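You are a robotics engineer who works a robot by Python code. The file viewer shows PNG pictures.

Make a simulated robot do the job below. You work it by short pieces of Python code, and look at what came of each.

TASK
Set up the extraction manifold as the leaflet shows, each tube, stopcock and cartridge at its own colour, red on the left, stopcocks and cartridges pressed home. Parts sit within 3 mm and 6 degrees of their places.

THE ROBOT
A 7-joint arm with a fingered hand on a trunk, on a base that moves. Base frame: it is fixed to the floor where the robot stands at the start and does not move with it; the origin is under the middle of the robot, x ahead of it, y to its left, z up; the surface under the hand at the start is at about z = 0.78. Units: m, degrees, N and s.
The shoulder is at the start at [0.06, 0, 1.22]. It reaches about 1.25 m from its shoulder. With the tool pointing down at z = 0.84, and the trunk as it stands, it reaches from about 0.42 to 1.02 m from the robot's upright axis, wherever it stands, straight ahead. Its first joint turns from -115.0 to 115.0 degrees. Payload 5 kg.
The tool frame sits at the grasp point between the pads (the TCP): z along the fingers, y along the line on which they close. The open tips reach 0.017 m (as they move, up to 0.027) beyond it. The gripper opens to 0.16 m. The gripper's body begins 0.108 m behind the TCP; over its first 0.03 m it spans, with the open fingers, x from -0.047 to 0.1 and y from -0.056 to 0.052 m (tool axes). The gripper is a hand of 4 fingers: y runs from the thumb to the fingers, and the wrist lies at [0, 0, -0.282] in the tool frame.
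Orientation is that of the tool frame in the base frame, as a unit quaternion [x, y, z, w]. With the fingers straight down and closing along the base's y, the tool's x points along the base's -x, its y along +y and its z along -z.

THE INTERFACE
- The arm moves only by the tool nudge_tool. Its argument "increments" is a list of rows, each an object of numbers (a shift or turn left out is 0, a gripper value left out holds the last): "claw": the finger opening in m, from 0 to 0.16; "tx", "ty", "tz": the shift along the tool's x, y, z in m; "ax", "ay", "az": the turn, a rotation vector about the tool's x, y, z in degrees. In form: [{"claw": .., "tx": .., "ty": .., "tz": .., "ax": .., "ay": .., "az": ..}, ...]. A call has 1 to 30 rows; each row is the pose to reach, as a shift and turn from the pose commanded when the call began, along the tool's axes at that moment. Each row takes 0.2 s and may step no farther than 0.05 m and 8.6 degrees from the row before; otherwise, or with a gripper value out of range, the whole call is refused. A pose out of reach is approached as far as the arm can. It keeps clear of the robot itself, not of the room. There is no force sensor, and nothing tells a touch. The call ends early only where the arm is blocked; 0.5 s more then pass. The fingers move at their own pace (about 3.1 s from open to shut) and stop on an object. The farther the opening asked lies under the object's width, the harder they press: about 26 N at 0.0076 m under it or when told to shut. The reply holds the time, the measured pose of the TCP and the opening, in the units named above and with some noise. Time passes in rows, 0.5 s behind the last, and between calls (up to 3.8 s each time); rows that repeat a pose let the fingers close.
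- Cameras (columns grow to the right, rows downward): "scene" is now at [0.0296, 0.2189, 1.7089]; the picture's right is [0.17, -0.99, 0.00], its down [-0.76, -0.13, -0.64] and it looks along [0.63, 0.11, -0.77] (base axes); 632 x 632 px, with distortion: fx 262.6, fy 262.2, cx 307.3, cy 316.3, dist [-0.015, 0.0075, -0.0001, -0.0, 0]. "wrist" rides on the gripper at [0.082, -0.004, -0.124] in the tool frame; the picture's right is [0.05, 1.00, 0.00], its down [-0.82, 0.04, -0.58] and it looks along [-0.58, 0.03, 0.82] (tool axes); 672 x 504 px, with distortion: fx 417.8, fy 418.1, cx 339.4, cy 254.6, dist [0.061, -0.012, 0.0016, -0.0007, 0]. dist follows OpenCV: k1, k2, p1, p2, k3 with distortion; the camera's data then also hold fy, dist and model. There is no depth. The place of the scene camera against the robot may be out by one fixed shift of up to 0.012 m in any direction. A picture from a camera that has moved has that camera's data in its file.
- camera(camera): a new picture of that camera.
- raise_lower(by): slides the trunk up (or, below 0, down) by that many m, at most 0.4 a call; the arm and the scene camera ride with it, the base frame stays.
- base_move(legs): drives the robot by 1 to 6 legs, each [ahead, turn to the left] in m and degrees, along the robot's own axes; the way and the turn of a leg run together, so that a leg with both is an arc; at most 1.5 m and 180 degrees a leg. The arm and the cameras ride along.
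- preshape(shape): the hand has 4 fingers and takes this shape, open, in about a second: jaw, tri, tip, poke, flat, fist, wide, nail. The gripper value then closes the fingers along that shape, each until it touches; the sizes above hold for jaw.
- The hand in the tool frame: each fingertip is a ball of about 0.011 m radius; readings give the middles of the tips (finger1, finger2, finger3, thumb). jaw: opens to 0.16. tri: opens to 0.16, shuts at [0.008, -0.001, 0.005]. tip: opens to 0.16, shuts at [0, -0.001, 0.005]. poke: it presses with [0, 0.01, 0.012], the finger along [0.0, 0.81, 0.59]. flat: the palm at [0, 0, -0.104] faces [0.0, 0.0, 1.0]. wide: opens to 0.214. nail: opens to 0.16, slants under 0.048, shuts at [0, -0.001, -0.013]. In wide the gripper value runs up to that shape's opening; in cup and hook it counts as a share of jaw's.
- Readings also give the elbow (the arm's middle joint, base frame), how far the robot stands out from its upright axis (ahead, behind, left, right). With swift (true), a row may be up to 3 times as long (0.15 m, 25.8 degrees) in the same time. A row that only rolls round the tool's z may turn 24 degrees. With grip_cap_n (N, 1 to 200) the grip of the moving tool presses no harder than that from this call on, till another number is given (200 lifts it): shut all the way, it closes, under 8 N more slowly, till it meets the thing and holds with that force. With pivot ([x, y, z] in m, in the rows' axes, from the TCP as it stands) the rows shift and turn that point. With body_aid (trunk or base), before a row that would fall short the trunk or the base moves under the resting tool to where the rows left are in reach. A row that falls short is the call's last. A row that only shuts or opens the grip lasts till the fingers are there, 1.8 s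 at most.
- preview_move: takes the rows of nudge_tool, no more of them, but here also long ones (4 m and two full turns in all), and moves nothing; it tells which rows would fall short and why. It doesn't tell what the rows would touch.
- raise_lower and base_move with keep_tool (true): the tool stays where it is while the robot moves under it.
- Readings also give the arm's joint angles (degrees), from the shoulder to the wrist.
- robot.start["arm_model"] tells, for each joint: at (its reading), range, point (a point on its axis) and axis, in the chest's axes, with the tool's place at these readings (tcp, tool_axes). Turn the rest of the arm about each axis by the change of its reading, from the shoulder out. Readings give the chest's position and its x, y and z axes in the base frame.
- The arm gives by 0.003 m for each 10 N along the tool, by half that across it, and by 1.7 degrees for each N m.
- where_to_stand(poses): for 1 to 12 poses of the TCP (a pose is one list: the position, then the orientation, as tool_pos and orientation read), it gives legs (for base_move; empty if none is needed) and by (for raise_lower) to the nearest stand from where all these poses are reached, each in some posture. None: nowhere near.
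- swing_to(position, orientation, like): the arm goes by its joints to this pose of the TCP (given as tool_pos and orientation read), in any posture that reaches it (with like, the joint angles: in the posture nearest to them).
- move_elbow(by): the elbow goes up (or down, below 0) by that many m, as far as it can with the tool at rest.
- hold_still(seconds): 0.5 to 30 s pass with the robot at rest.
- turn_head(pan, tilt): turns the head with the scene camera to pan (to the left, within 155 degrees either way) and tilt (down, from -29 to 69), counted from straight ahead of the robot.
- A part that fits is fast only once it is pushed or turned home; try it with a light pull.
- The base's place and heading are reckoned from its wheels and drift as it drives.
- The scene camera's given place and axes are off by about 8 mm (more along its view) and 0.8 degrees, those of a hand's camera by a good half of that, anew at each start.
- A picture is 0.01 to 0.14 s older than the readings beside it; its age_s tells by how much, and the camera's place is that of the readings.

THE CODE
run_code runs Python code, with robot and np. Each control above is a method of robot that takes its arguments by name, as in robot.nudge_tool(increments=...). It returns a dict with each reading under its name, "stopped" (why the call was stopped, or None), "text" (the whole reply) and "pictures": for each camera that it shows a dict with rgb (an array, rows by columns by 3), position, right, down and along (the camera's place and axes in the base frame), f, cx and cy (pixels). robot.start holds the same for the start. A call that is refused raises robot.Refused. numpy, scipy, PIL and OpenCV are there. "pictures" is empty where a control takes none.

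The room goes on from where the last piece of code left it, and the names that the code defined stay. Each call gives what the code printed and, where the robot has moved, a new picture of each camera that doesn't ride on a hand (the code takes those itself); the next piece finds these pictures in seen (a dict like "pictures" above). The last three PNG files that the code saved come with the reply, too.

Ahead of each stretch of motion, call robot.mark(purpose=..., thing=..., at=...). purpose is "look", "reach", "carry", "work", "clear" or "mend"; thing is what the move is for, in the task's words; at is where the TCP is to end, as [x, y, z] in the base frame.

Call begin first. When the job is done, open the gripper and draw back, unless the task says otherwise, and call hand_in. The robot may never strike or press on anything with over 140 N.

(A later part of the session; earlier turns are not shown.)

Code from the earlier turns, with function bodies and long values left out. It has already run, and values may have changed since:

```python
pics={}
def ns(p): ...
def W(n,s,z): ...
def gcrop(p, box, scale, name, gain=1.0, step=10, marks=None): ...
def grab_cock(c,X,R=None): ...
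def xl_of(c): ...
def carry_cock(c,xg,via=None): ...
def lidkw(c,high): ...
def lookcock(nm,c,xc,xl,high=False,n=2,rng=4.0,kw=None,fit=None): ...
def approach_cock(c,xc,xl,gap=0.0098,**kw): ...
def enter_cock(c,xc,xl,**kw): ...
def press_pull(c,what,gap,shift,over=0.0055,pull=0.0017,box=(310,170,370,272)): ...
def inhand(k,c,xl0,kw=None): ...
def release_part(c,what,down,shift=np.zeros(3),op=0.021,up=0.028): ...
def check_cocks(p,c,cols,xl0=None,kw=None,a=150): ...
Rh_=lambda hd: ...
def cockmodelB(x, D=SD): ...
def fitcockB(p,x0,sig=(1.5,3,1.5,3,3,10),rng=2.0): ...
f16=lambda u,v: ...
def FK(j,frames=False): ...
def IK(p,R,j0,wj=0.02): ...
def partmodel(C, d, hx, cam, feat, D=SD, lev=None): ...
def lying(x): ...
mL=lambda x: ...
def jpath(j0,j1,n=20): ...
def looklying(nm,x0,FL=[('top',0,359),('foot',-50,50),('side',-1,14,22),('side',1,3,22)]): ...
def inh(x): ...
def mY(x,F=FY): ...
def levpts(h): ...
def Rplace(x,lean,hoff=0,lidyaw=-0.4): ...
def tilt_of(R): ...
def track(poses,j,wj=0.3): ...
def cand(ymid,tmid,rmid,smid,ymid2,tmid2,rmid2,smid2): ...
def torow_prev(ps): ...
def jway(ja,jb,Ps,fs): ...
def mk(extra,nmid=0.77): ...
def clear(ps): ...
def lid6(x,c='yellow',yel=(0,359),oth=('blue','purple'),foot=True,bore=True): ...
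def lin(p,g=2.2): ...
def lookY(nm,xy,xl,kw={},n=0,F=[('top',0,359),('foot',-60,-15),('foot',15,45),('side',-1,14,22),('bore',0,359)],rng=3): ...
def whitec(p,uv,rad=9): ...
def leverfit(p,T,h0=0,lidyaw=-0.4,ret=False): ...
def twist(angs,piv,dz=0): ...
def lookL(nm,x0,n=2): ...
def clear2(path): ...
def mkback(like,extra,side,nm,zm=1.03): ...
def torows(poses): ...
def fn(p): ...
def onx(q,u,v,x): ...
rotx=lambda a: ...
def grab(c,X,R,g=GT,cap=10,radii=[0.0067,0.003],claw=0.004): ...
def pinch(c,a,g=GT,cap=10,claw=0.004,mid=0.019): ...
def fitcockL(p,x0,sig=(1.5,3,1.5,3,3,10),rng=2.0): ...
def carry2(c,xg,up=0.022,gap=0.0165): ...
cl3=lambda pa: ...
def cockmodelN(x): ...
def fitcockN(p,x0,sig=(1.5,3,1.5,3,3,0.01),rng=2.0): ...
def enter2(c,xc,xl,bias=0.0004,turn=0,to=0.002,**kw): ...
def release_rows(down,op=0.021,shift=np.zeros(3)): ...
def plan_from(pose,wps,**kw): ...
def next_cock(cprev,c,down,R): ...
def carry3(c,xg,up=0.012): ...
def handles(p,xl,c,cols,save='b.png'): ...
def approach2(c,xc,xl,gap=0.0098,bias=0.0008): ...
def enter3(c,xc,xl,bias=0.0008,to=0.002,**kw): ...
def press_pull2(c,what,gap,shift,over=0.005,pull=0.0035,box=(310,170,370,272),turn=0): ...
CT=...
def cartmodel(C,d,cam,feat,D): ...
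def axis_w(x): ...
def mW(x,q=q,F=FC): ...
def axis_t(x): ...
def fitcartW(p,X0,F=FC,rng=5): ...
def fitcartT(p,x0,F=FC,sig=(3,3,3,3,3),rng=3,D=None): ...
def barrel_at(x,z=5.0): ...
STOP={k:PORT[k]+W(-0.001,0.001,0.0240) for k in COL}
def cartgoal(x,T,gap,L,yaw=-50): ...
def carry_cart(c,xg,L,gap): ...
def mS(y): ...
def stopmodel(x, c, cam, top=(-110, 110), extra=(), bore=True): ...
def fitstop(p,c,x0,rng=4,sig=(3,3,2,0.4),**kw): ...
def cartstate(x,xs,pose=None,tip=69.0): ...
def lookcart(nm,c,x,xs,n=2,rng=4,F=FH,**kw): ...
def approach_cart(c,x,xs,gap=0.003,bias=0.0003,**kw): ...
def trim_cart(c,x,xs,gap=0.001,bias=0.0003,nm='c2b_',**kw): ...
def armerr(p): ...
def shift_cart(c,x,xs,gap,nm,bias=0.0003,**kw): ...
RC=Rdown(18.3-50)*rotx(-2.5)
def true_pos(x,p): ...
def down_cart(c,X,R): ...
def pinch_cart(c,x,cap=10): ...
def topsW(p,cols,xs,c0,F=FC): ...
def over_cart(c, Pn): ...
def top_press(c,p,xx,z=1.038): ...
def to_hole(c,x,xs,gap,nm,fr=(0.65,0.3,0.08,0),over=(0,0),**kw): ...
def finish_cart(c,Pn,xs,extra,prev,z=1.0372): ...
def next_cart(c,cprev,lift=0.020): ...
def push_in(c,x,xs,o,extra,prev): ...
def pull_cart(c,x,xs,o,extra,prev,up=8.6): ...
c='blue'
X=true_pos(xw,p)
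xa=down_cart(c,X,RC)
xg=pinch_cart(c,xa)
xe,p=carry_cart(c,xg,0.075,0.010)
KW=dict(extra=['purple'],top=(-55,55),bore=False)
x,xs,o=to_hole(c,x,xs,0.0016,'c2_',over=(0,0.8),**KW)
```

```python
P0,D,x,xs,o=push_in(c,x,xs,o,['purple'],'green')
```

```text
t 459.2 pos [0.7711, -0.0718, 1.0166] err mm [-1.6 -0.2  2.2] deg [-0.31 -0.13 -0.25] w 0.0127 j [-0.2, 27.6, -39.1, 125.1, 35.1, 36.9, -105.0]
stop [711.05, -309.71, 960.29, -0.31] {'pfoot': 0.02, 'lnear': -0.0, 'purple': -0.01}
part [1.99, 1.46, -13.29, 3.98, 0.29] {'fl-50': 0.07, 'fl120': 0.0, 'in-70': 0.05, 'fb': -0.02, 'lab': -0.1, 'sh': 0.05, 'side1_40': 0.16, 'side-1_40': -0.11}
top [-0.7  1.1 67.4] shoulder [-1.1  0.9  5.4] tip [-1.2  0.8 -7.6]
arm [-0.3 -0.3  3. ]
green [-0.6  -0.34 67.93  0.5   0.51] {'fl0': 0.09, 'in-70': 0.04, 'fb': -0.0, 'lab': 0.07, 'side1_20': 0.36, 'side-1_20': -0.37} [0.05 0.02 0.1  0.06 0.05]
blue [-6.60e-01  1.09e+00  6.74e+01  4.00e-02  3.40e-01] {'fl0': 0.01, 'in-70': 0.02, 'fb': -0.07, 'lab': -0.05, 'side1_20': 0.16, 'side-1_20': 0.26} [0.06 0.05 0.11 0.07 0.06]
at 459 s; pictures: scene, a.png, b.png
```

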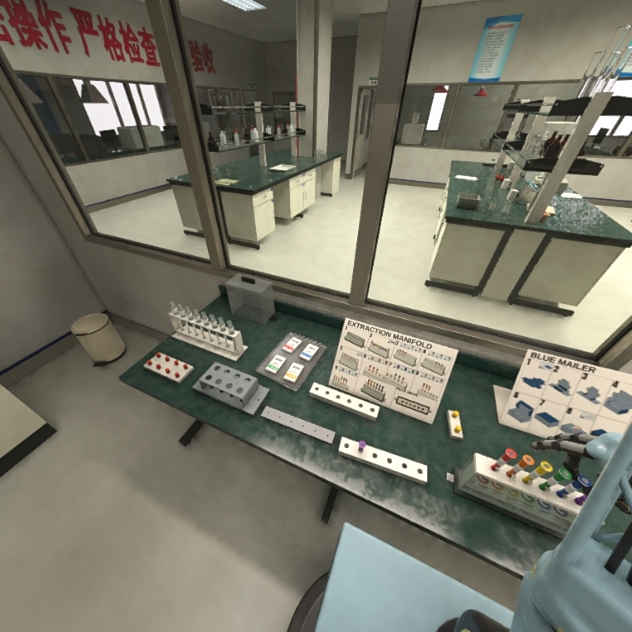

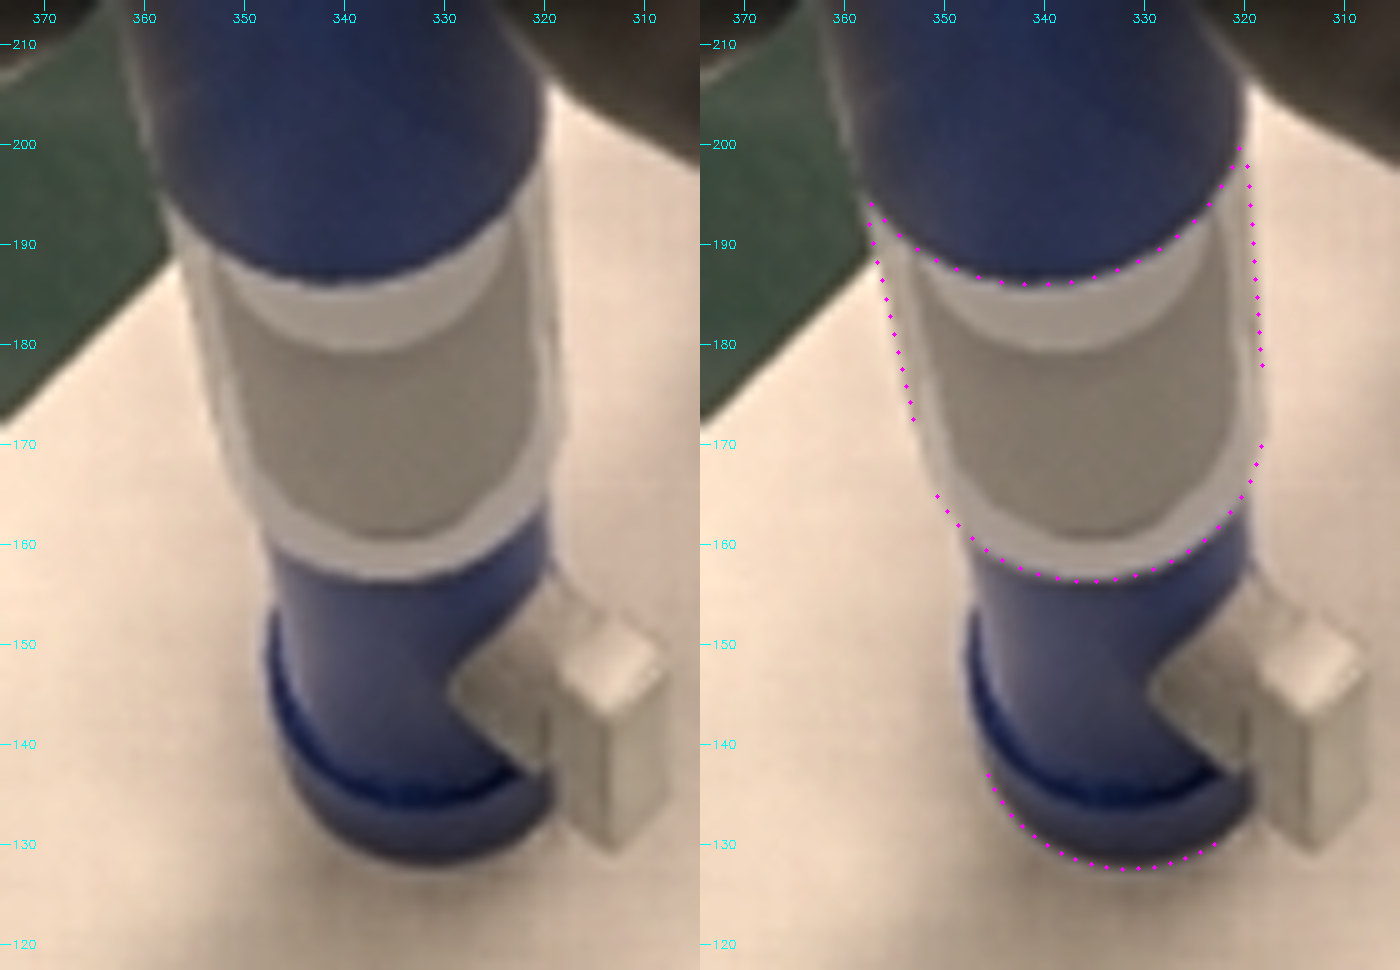

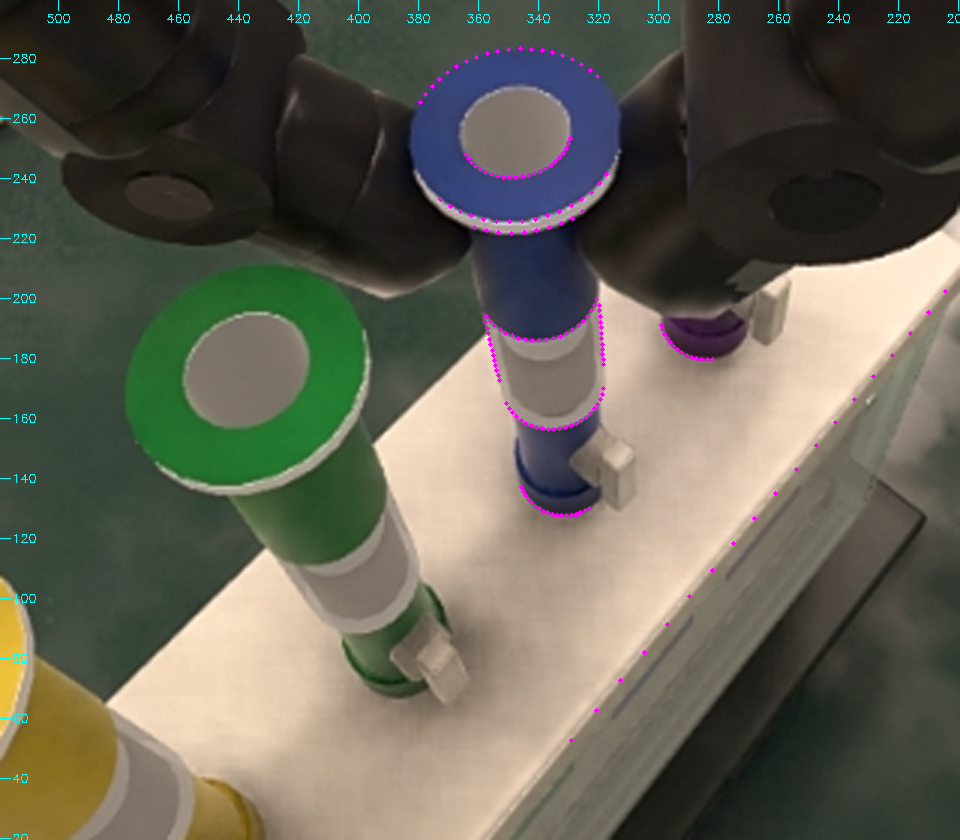

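```python
Pn,x,xs,o=pull_cart(c,x,xs,o,['purple'],'green')
```

```text
lean fix [ 0.  0. -0.]
t 460.0 pos [0.7724, -0.0712, 1.0204] err mm [-0.3  0.4 -2.6] deg [-0.14  0.06 -0.24] w 0.0124 j [-0.6, 27.2, -39.3, 124.9, 34.4, 37.4, -104.3]
stop [710.52, -309.77, 967.56, -0.1] {'pfoot': 0.05, 'lnear': -0.05, 'purple': -0.07}
part [1.9, 1.18, -11.49, 4.11, 0.65] {'fl-50': -0.02, 'fl120': 0.04, 'in-70': 0.02, 'fb': 0.06, 'lab': -0.09, 'sh': 0.06, 'side1_40': 0.15, 'side-1_40': -0.13}
top [-0.2  1.  67. ] shoulder [-1.  1.  5.] tip [-1.2  1.  -8. ]
arm [-0.5  0.1 -1.9]
green [-6.400e-01  4.300e-01  6.696e+01  1.000e-02  4.300e-01] {'fl0': 0.03, 'in-70': 0.09, 'fb': -0.03, 'lab': 0.05, 'side1_20': 0.27, 'side-1_20': -0.23} [0.05 0.02 0.09 0.05 0.05]
blue [-0.23  1.   67.    0.2   0.64] {'fl0': 0.0, 'in-70': 0.02, 'fb': 0.02, 'lab': 0.03, 'side1_20': 0.29, 'side-1_20': -0.05} [0.06 0.05 0.11 0.07 0.07]
at 460 s; pictures: scene, a.png, b.png
```

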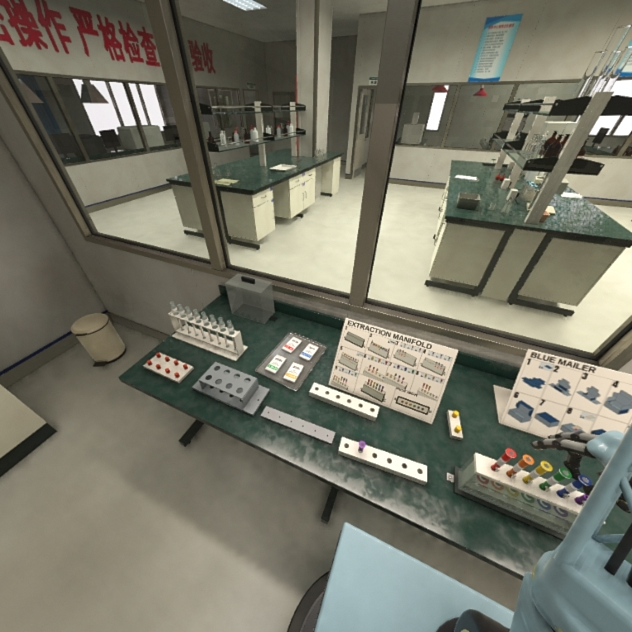

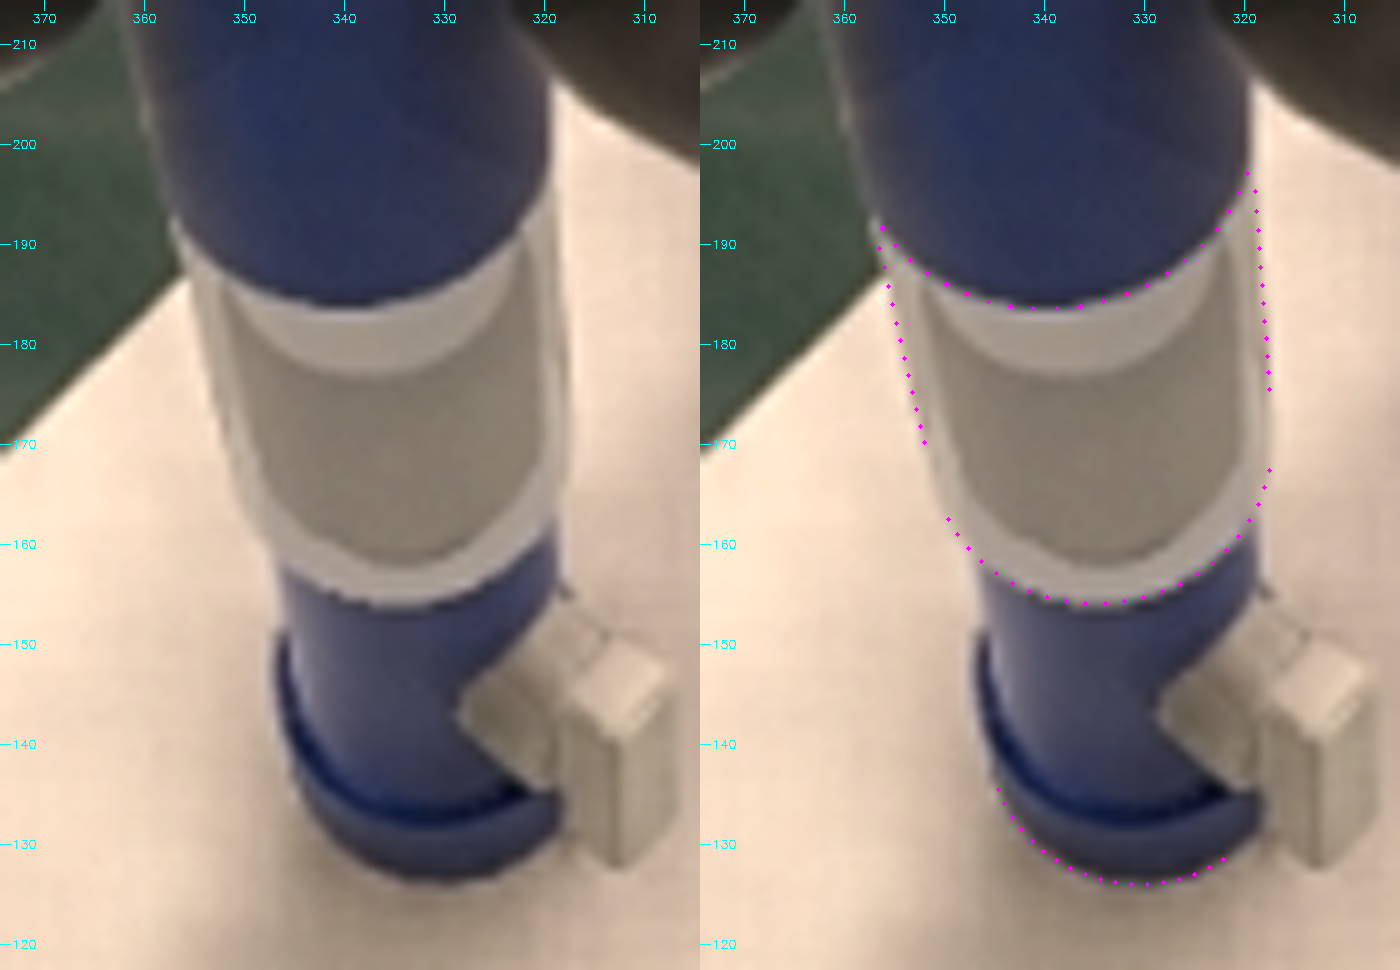

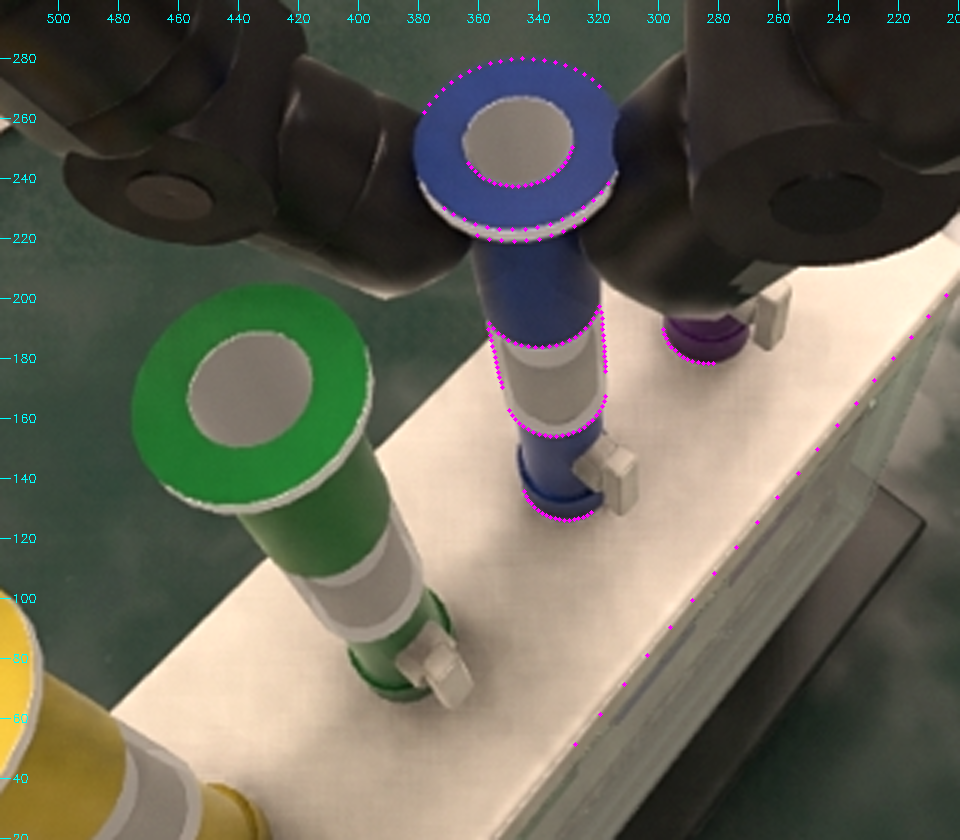

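```python
xs2=finish_cart(c,Pn,xs,['purple'],'green',z=1.0375)
```

```text
t 464.5 pos [0.7715, -0.0719, 1.0554] err mm [-1.2 -0.3  0.9] deg [-0.14  0.06 -0.24] w 0.0 j [-3.3, 24.4, -42.5, 124.1, 30.8, 40.6, -101.1]
[[0.0293, 0.1248, -0.015], [0.0002, 0.0076, 0.0061], [-0.0303, 0.1243, -0.0148], [0.0001, -0.0123, 0.0041]]
[710.32, -307.83, 1033.75, -0.33, 0.86] {'fl-60': 0.02, 'fb': -0.06, 'lab': 0.02}
in tool [ 1.7 -0.1 22.7] arm [-1.   0.9 -1.1]
shift [-0.1  1.  -0. ]
t 465.8 pos [0.7718, -0.0702, 1.0426] err mm [-0.5  0.5  5.1] deg [-0.06 -0.08 -0.13] w 0.0 j [-2.8, 25.6, -42.0, 124.4, 32.9, 39.5, -103.0]
[[0.0298, 0.1009, 0.0021], [-0.0005, 0.0066, 0.0045], [-0.0299, 0.0963, 0.0035], [0.0001, -0.0123, 0.0041]]
arm [-0.4 -0.3  4.3]
[710.25, -309.36, 957.8, -0.14] {'pfoot': 0.04, 'lnear': -0.01, 'purple': -0.05}
at 466 s; pictures: scene, a.png, b.png
```

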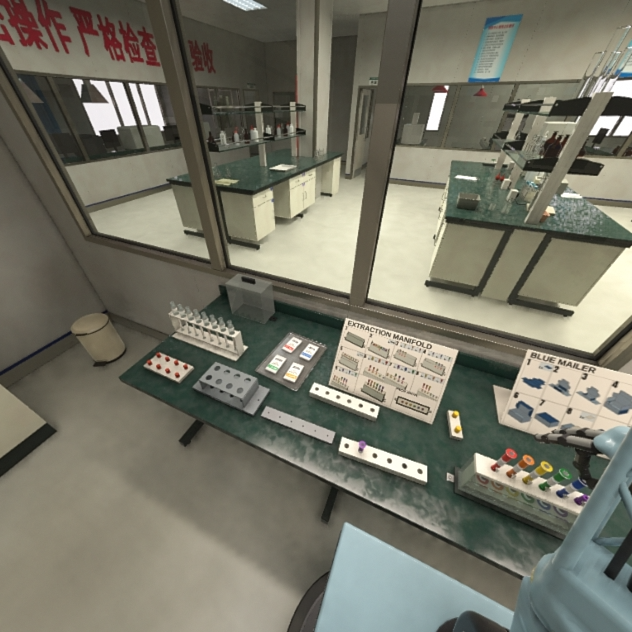

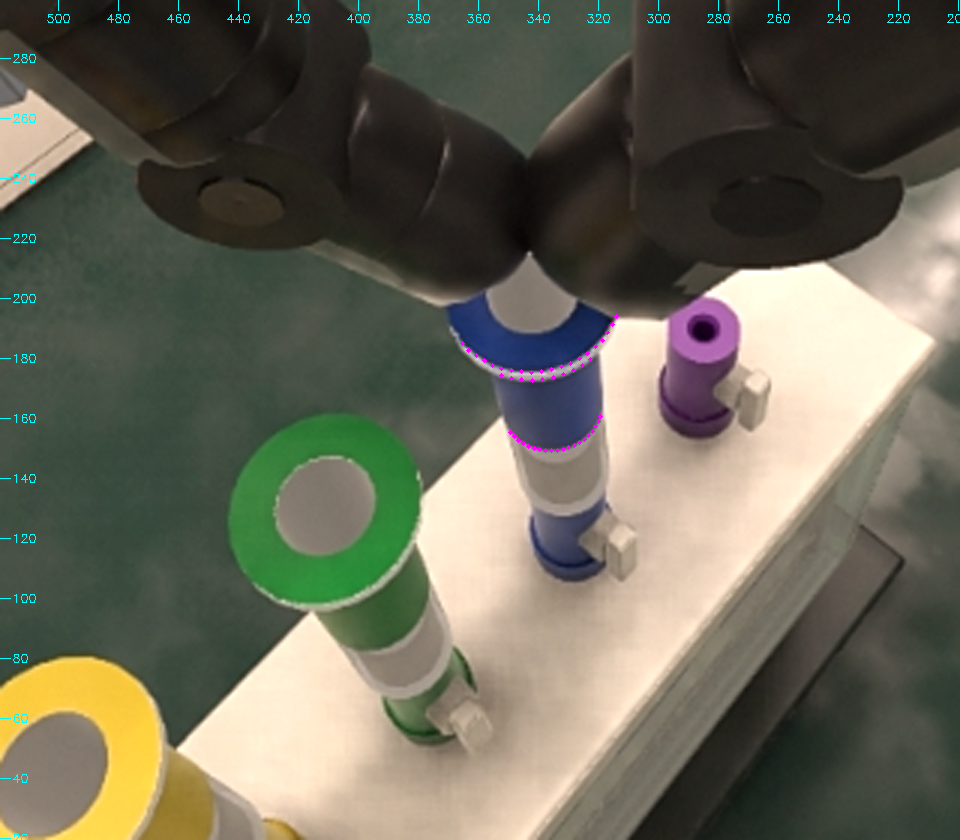

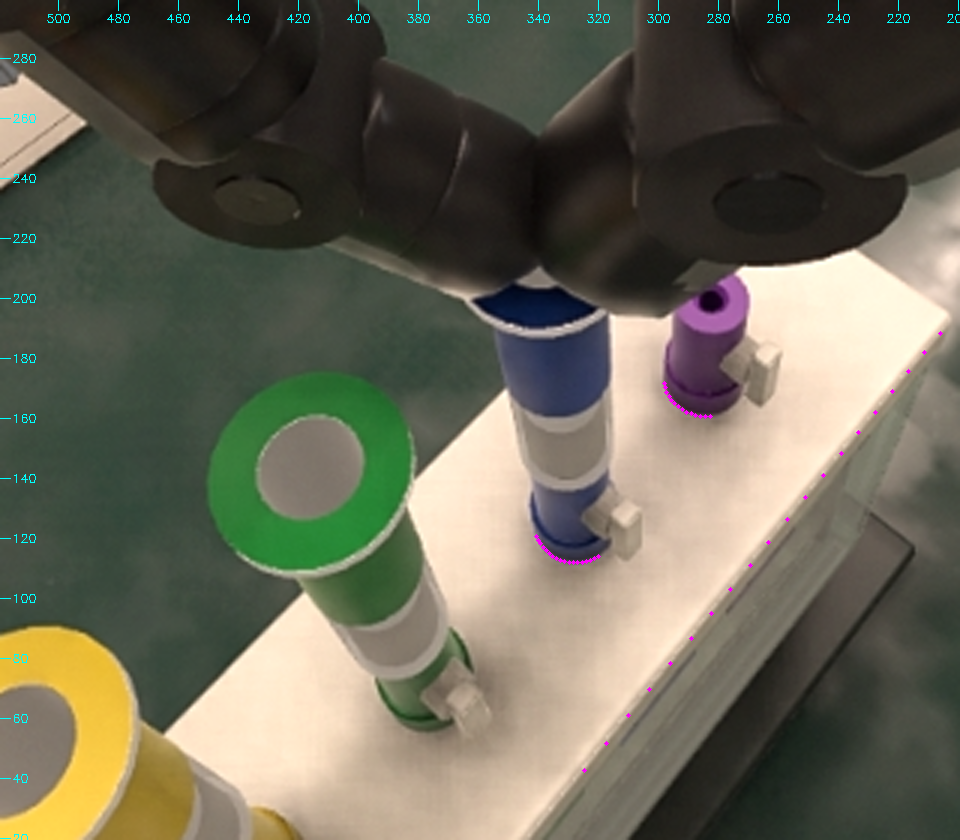

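```python
c='purple'; CT['purple']=W(0.6675,0.2001,0.861)
xw,p=next_cart(c,'blue')
X=true_pos(xw,p); print((ns(X)*1e3).round(1))
```

```text
16 every row is in reach [[711.0, -310.0, 1045.0], [709.0, -304.0, 1058.0], [700.0, -265.0, 1065.0]]
t 469.5 pos [0.5731, 0.395, 0.8828] err mm [ 1.2 -3.5 -1.7] deg [-0.25 -0.05 -0.24] w 0.035 j [-46.5, 35.9, -18.0, 134.2, 50.8, 13.8, -58.3]
[666.29, 202.91, 863.87, 0.61, 0.43] {'fl0': -0.0, 'in-70': -0.02, 'fb': 0.04, 'lab': -0.01, 'side1_20': -0.04, 'side-1_20': 0.06} arm [ 0.5 -4.4 -2.3]
[666.9 198.4 862.9]
at 469 s; pictures: scene, a.png, b.png
```

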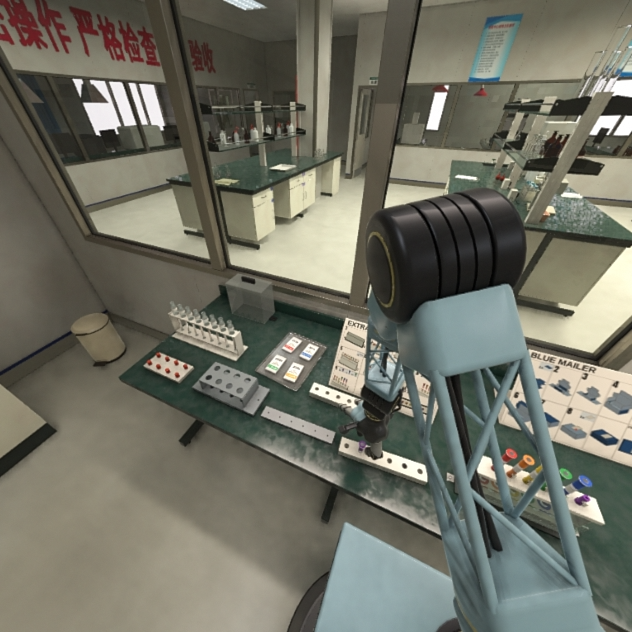

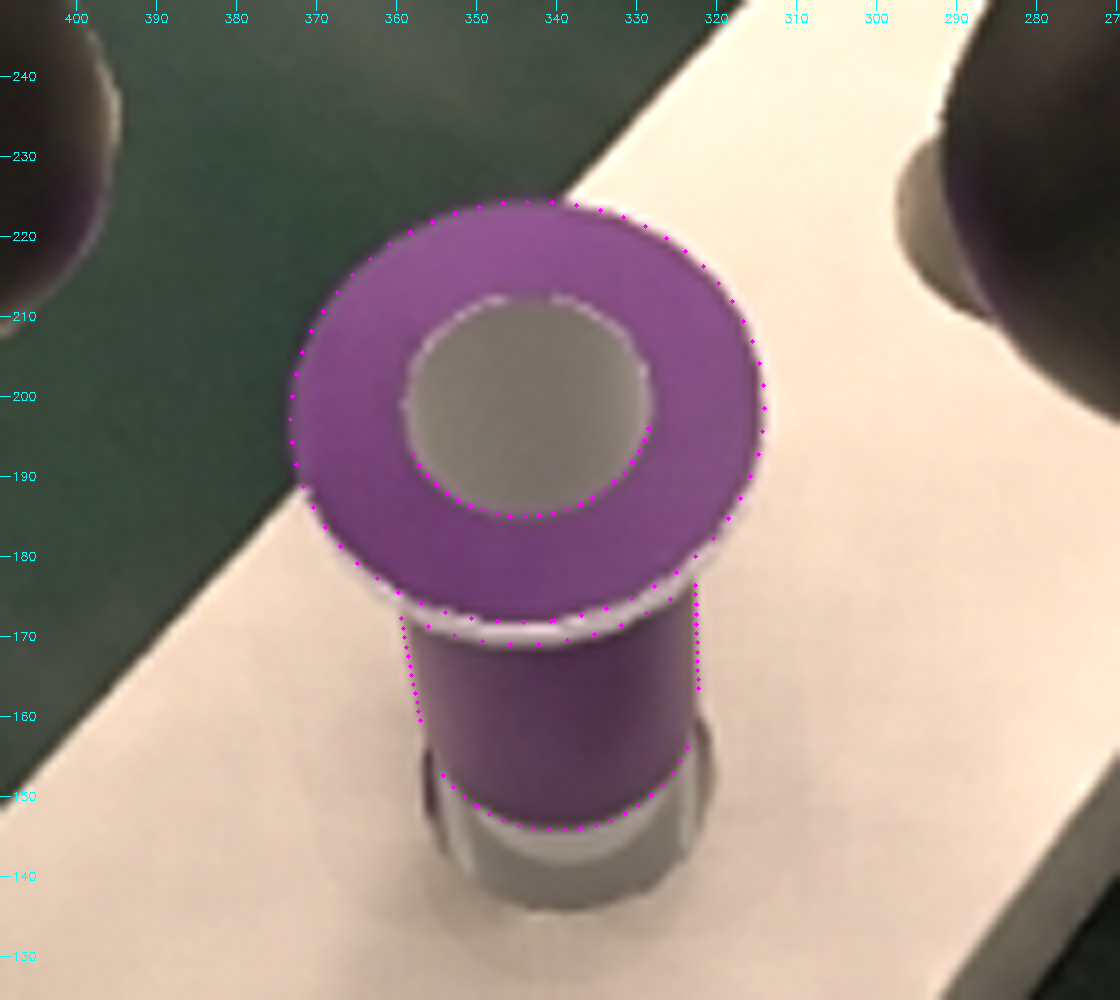

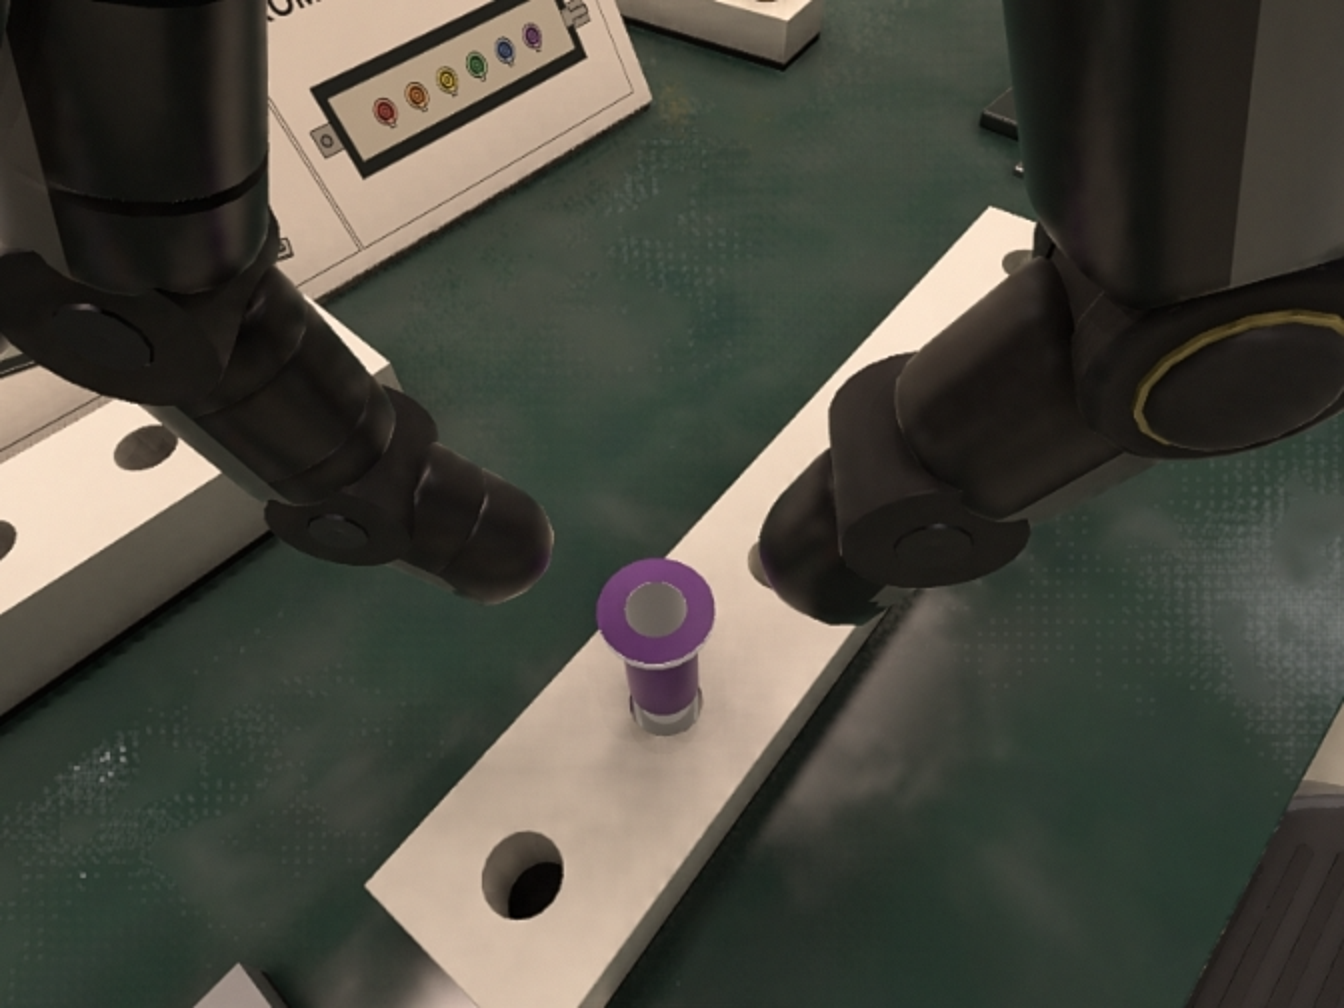

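```python
xa=down_cart(c,X+W(0,0.001,0),RC)
xg=pinch_cart(c,xa)
```

```text
t 470.9 pos [0.571, 0.3962, 0.8498] err mm [-0.6 -1.4 -1.5] deg [-0.14 -0.08 -0.24] w 0.035 j [-40.0, 39.3, -10.4, 133.6, 53.9, 8.5, -61.9]
[  2.21   2.18 -11.68   2.69   0.62] [2.39 1.39 5.  ] {'fl0': 0.05, 'in-70': -0.01, 'fb': -0.1, 'lab': -0.0, 'side1_22': 0.09, 'side-1_22': -0.07}
t 472.3 pos [0.5702, 0.3991, 0.8508] err mm [-1.2  0.1 -0.8] deg [-0.11  0.03 -0.24] w 0.0245 j [-40.6, 39.3, -10.7, 133.5, 53.8, 8.8, -61.5]
second look [  0.63   0.16 -11.58   2.66   0.6 ] [-0.69 -0.91 -0.  ] {'fl-60': 0.04, 'fl110': -0.01, 'in-70': 0.02, 'fb': -0.03, 'lab': -0.03, 'side1_26': -0.0, 'side-1_26': 0.04}
t 473.8 pos [0.5708, 0.3988, 0.851] err mm [-0.7  0.7 -0.5] deg [-0.11  0.03 -0.24] w 0.0125 j [-40.3, 39.3, -10.5, 133.6, 53.8, 8.6, -61.6]
[[0.0299, 0.1136, -0.0051], [-0.0007, 0.0151, 0.0045], [-0.0298, 0.1104, -0.0036], [-0.0002, -0.0179, 0.0036]]
[  1.34   1.47 -12.68   3.87   0.43] [1.48 0.27 5.  ] {'fl-50': 0.02, 'fl120': -0.01, 'in-70': -0.01, 'fb': -0.05, 'lab': -0.01} [0.08 0.02 0.13 0.08 0.06]
at 474 s; pictures: scene, a.png
```

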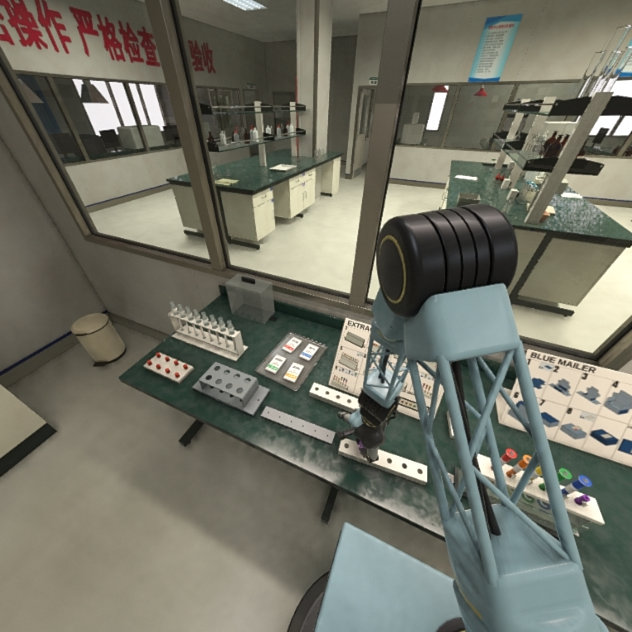

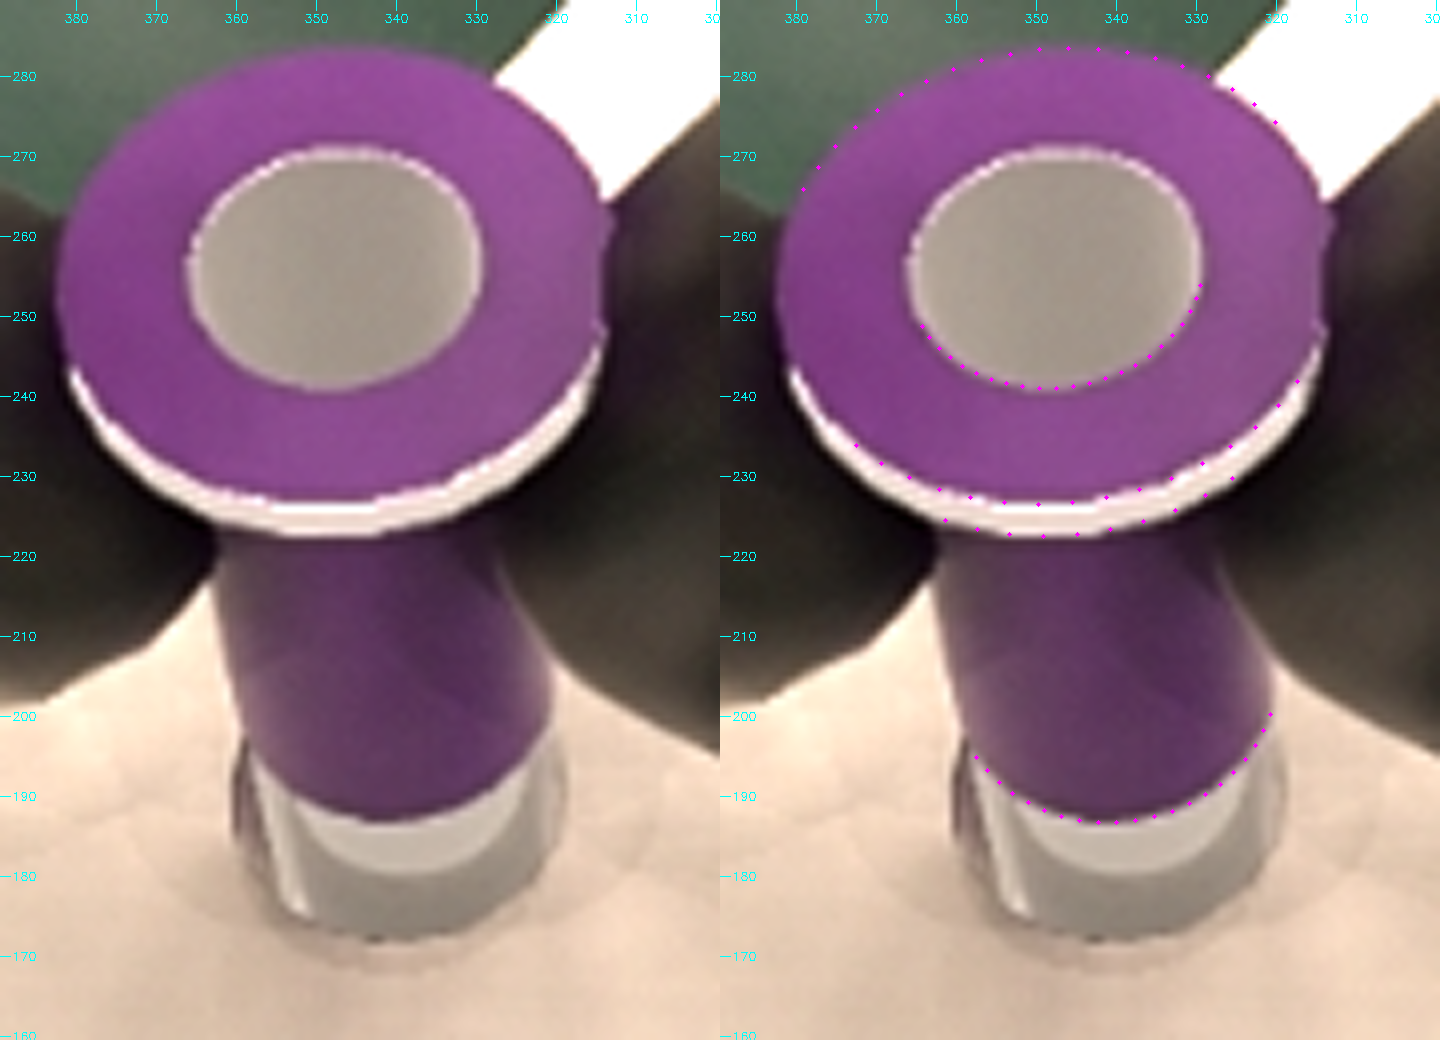

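```python
for nm,cc,r_,l_,x0,top in [('c2_blue','blue','purple','green',[710.85,-309.88,963.82,-0.27],(-55,55)),('c5_blue','blue','purple','green',[711.05,-309.71,960.29,-0.31],None),('c3_green','green','blue','yellow',[712.04,-268.34,963.53,-0.79],(-55,55)),('c3_yellow','yellow','green','orange',[712.57,-232.5,963.28,-0.62],(-55,55))]:
    x0=np.array(x0)
    for ex in ([r_],[l_],[]):
        xx,inf,uv,sd=fitstop(pics[nm],cc,x0+np.r_[0.3,0.3,0.5,0],rng=3,extra=ex,top=top,bore=False); print(nm,ex,(xx-x0).round(2),sd.round(2),inf)
xx,inf,uv,sd=fitstop(pics['c2_blue'],'blue',np.array([710.85,-309.88,963.82,-0.27]),rng=3,extra=['green'],top=(-55,55),bore=False)
gcrop(pics['c2_blue'],(300,40,430,170),8,'b.png',1.3,step=20,marks=uv);
```

```text
c2_blue ['purple'] [-0.    0.01  0.01 -0.  ] [0.07 0.08 0.28 0.05] {'top': 0.11, 'pfoot': 0.0, 'lnear': -0.02, 'purple': -0.15}
c2_blue ['green'] [ 0.02  0.05 -0.03 -0.03] [0.05 0.06 0.23 0.04] {'top': 0.06, 'pfoot': -0.06, 'lnear': -0.04, 'green': 0.04}
c2_blue [] [ 0.12 -0.11 -0.56 -0.05] [0.07 0.08 0.31 0.05] {'top': 0.04, 'pfoot': -0.03, 'lnear': 0.02}
c5_blue ['purple'] [-0.   -0.01 -0.01  0.  ] [0.06 0.09 0.29 0.05] {'pfoot': 0.02, 'lnear': -0.0, 'purple': -0.01}
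c5_blue ['green'] [-0.06  0.07  0.25  0.03] [0.06 0.06 0.29 0.04] {'pfoot': -0.02, 'lnear': -0.03, 'green': 0.04}
c5_blue [] [ 0.01 -0.01 -0.04  0.  ] [0.1  0.14 0.56 0.05] {'pfoot': 0.0, 'lnear': 0.01}
c3_green ['blue'] [ 0. -0.  0. -0.] [0.06 0.08 0.26 0.04] {'top': 0.09, 'pfoot': -0.03, 'lnear': -0.03, 'blue': -0.08}
c3_green ['yellow'] [ 0.01  0.02 -0.03  0.02] [0.06 0.06 0.24 0.04] {'top': 0.04, 'pfoot': -0.08, 'lnear': -0.03, 'yellow': 0.01}
c3_green [] [ 0.08 -0.06 -0.33 -0.02] [0.08 0.09 0.33 0.05] {'top': 0.03, 'pfoot': -0.05, 'lnear': -0.01}
c3_yellow ['green'] [0.   0.01 0.01 0.  ] [0.07 0.09 0.29 0.04] {'top': 0.14, 'pfoot': -0.01, 'lnear': -0.01, 'green': -0.06}
c3_yellow ['orange'] [ 0.03  0.03 -0.06 -0.02] [0.05 0.06 0.23 0.03] {'top': 0.12, 'pfoot': -0.04, 'lnear': -0.01, 'orange': 0.05}
c3_yellow [] [ 0.1  -0.08 -0.4  -0.03] [0.08 0.09 0.33 0.04] {'top': 0.07, 'pfoot': -0.01, 'lnear': 0.01}
at 474 s; pictures: b.png
```

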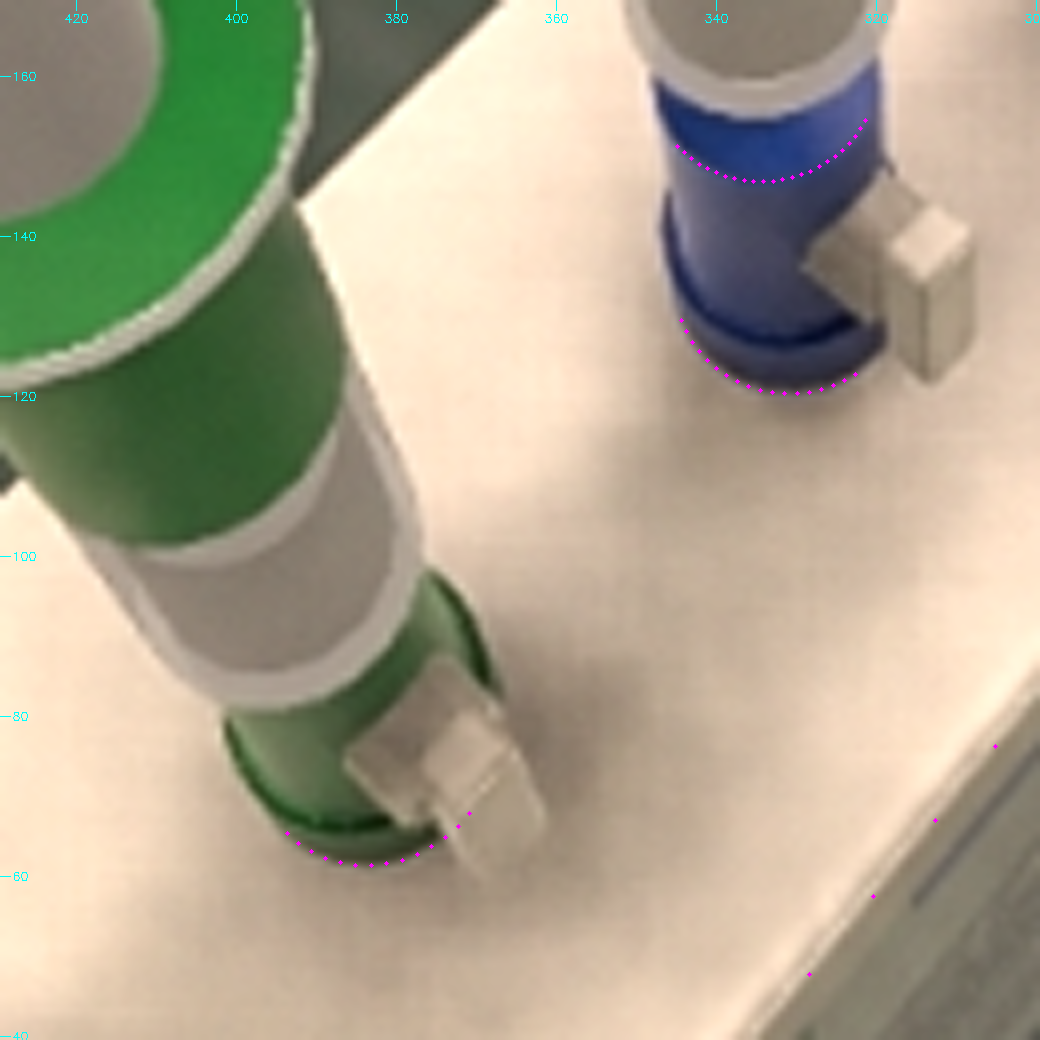

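```python
STOP['purple']=W(0.7094,-0.3473,0.963)
xe,p=carry_cart(c,xg,0.075,0.010)
xs=np.r_[710.6,-348.6,963,-0.25]
x,xs,o=lookcart('c1_'+c,c,xe,xs,n=1,rng=6,extra=['blue'])
print('arm',armerr(pics['c1_'+c]).round(1))
```

```text
20 every row is in reach
t 478.3 pos [0.783, -0.1075, 1.0363] err mm [-0.5  0.8  1. ] deg [-0.02  0.1  -0.13] w 0.0113 j [0.3, 28.7, -43.5, 121.7, 36.1, 41.5, -109.0]
[[0.0295, 0.099, 0.0037], [-0.0001, 0.0145, 0.006], [-0.0304, 0.1011, 0.0028], [-0.0002, -0.0179, 0.0036]]
stop [710.22, -348.12, 962.04, -0.25] {'top': 0.21, 'csk': -0.11, 'pfoot': -0.06, 'lnear': -0.07, 'blue': 0.02}
part [1.11, 1.49, -12.36, 4.05, 0.45] {'fl-50': 0.05, 'fl120': -0.01, 'in-70': 0.05, 'fb': -0.07, 'lab': -0.06, 'sh': 0.04, 'side1_40': 0.05, 'side-1_40': -0.04}
top [-0.6  0.7 85.6] shoulder [-0.8  0.6 23.7] tip [-0.8  0.5 10.7]
arm [-0.6 -0.1  0. ]
at 478 s; pictures: scene, a.png, b.png
```

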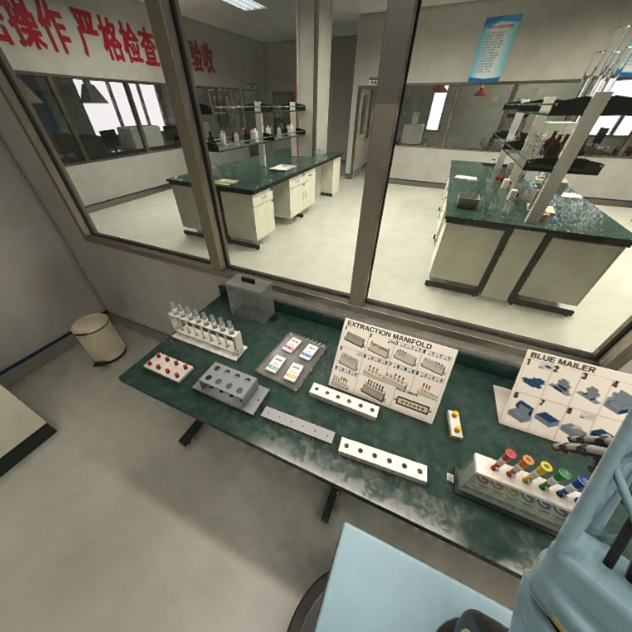

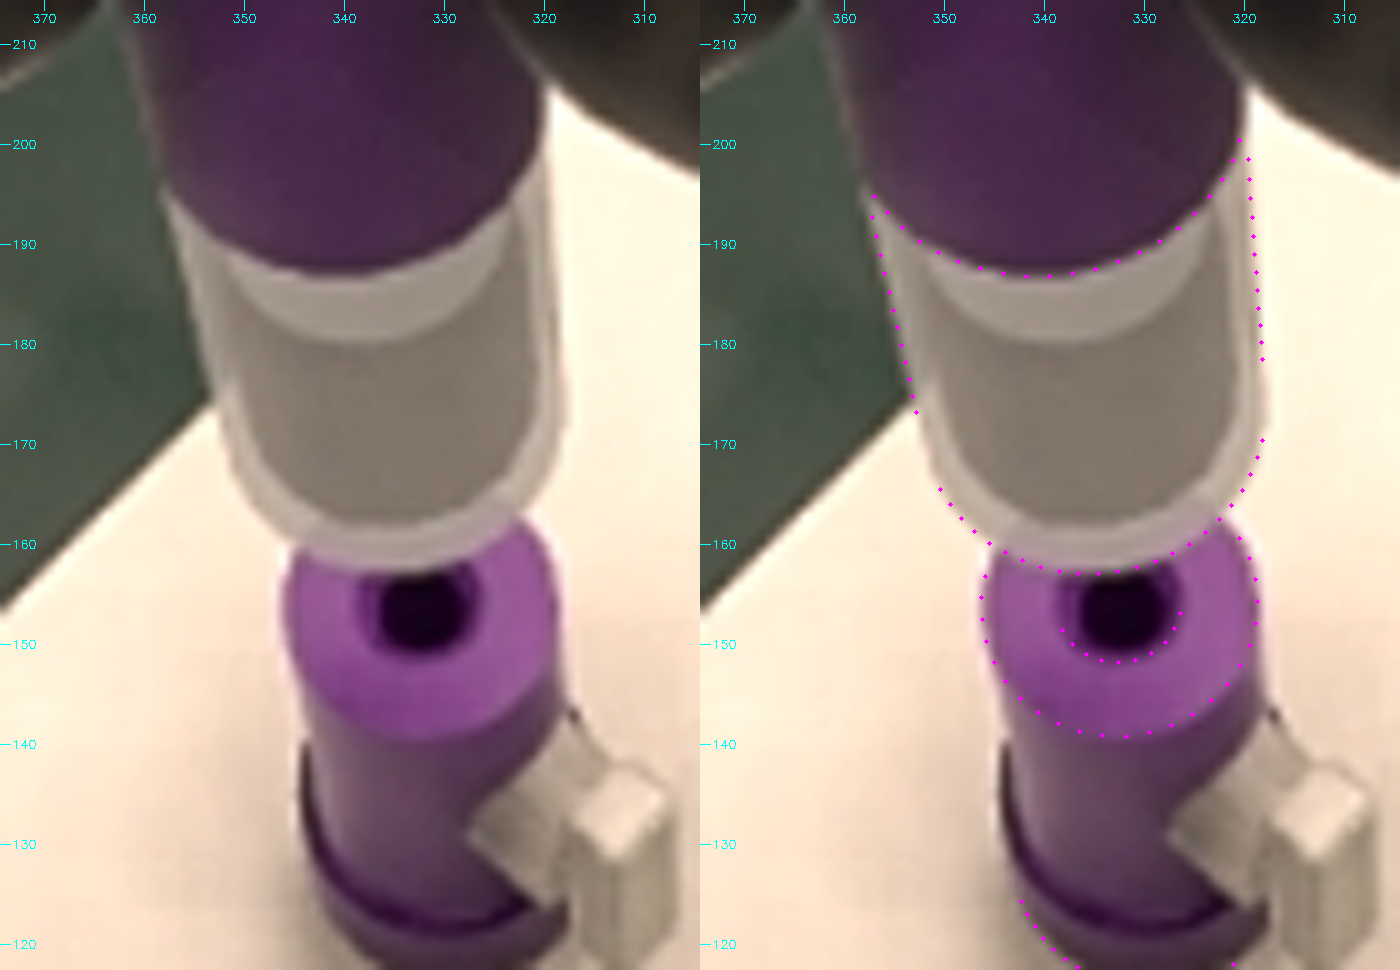

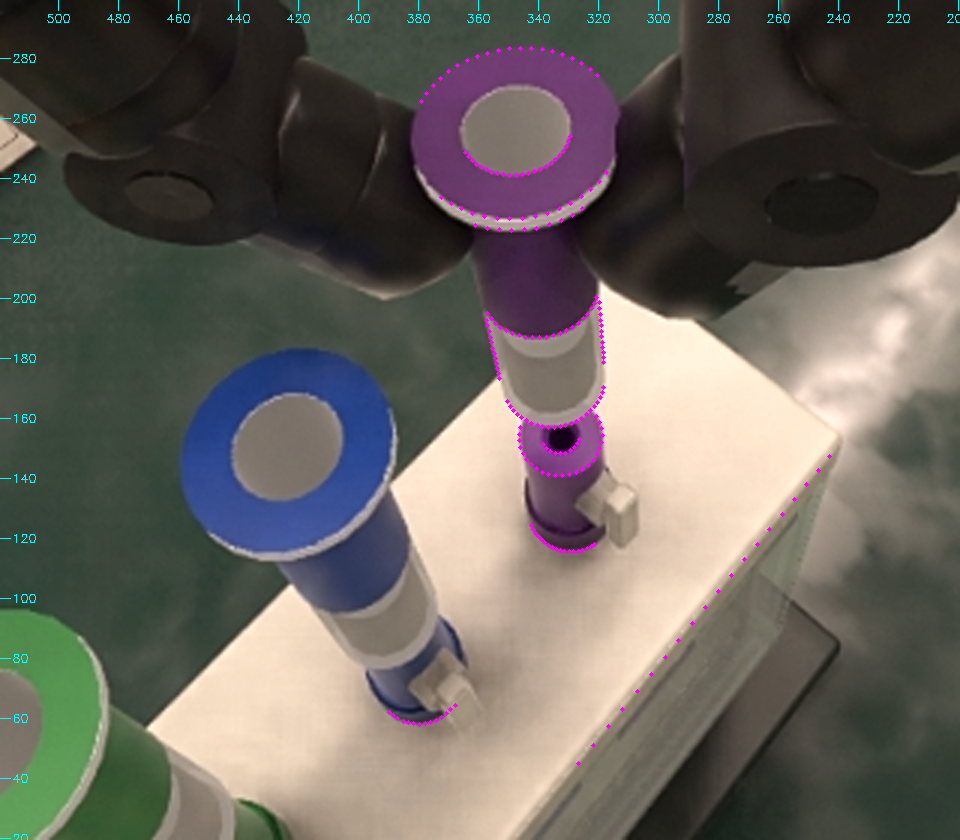

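```python
KW=dict(extra=['blue'],top=(-55,55),bore=False)
x,xs,o=to_hole(c,x,xs,0.0022,'c2_',over=(0.2,0.5),**KW)
```

```text
top [-0.6  0.7 85.6] shoulder [-0.8  0.6 23.7] tip [-0.8  0.5 10.7]
t 479.3 pos [0.7819, -0.1066, 1.0271] err mm [-1.1  0.9  0.3] deg [ 0.09  0.07 -0.12] w 0.0113 j [1.0, 29.4, -42.5, 122.1, 37.1, 40.4, -109.9]
stop [710.09, -348.53, 962.63, -0.26] {'top': 0.1, 'pfoot': -0.14, 'lnear': -0.02, 'blue': 0.1}
part [1.11, 1.49, -12.37, 4.04, 0.48] {'fl-50': 0.07, 'fl120': -0.0, 'in-70': 0.06, 'fb': -0.09, 'lab': -0.06, 'sh': 0.06, 'side1_40': 0.12, 'side-1_40': -0.04}
top [-0.7  2.  76.6] shoulder [-0.9  1.9 14.6] tip [-0.9  1.9  1.6]
arm [-0.6  0.5 -1.3] miss [0.3 0.9 1.6]
at 479 s; pictures: scene, a.png, b.png
```

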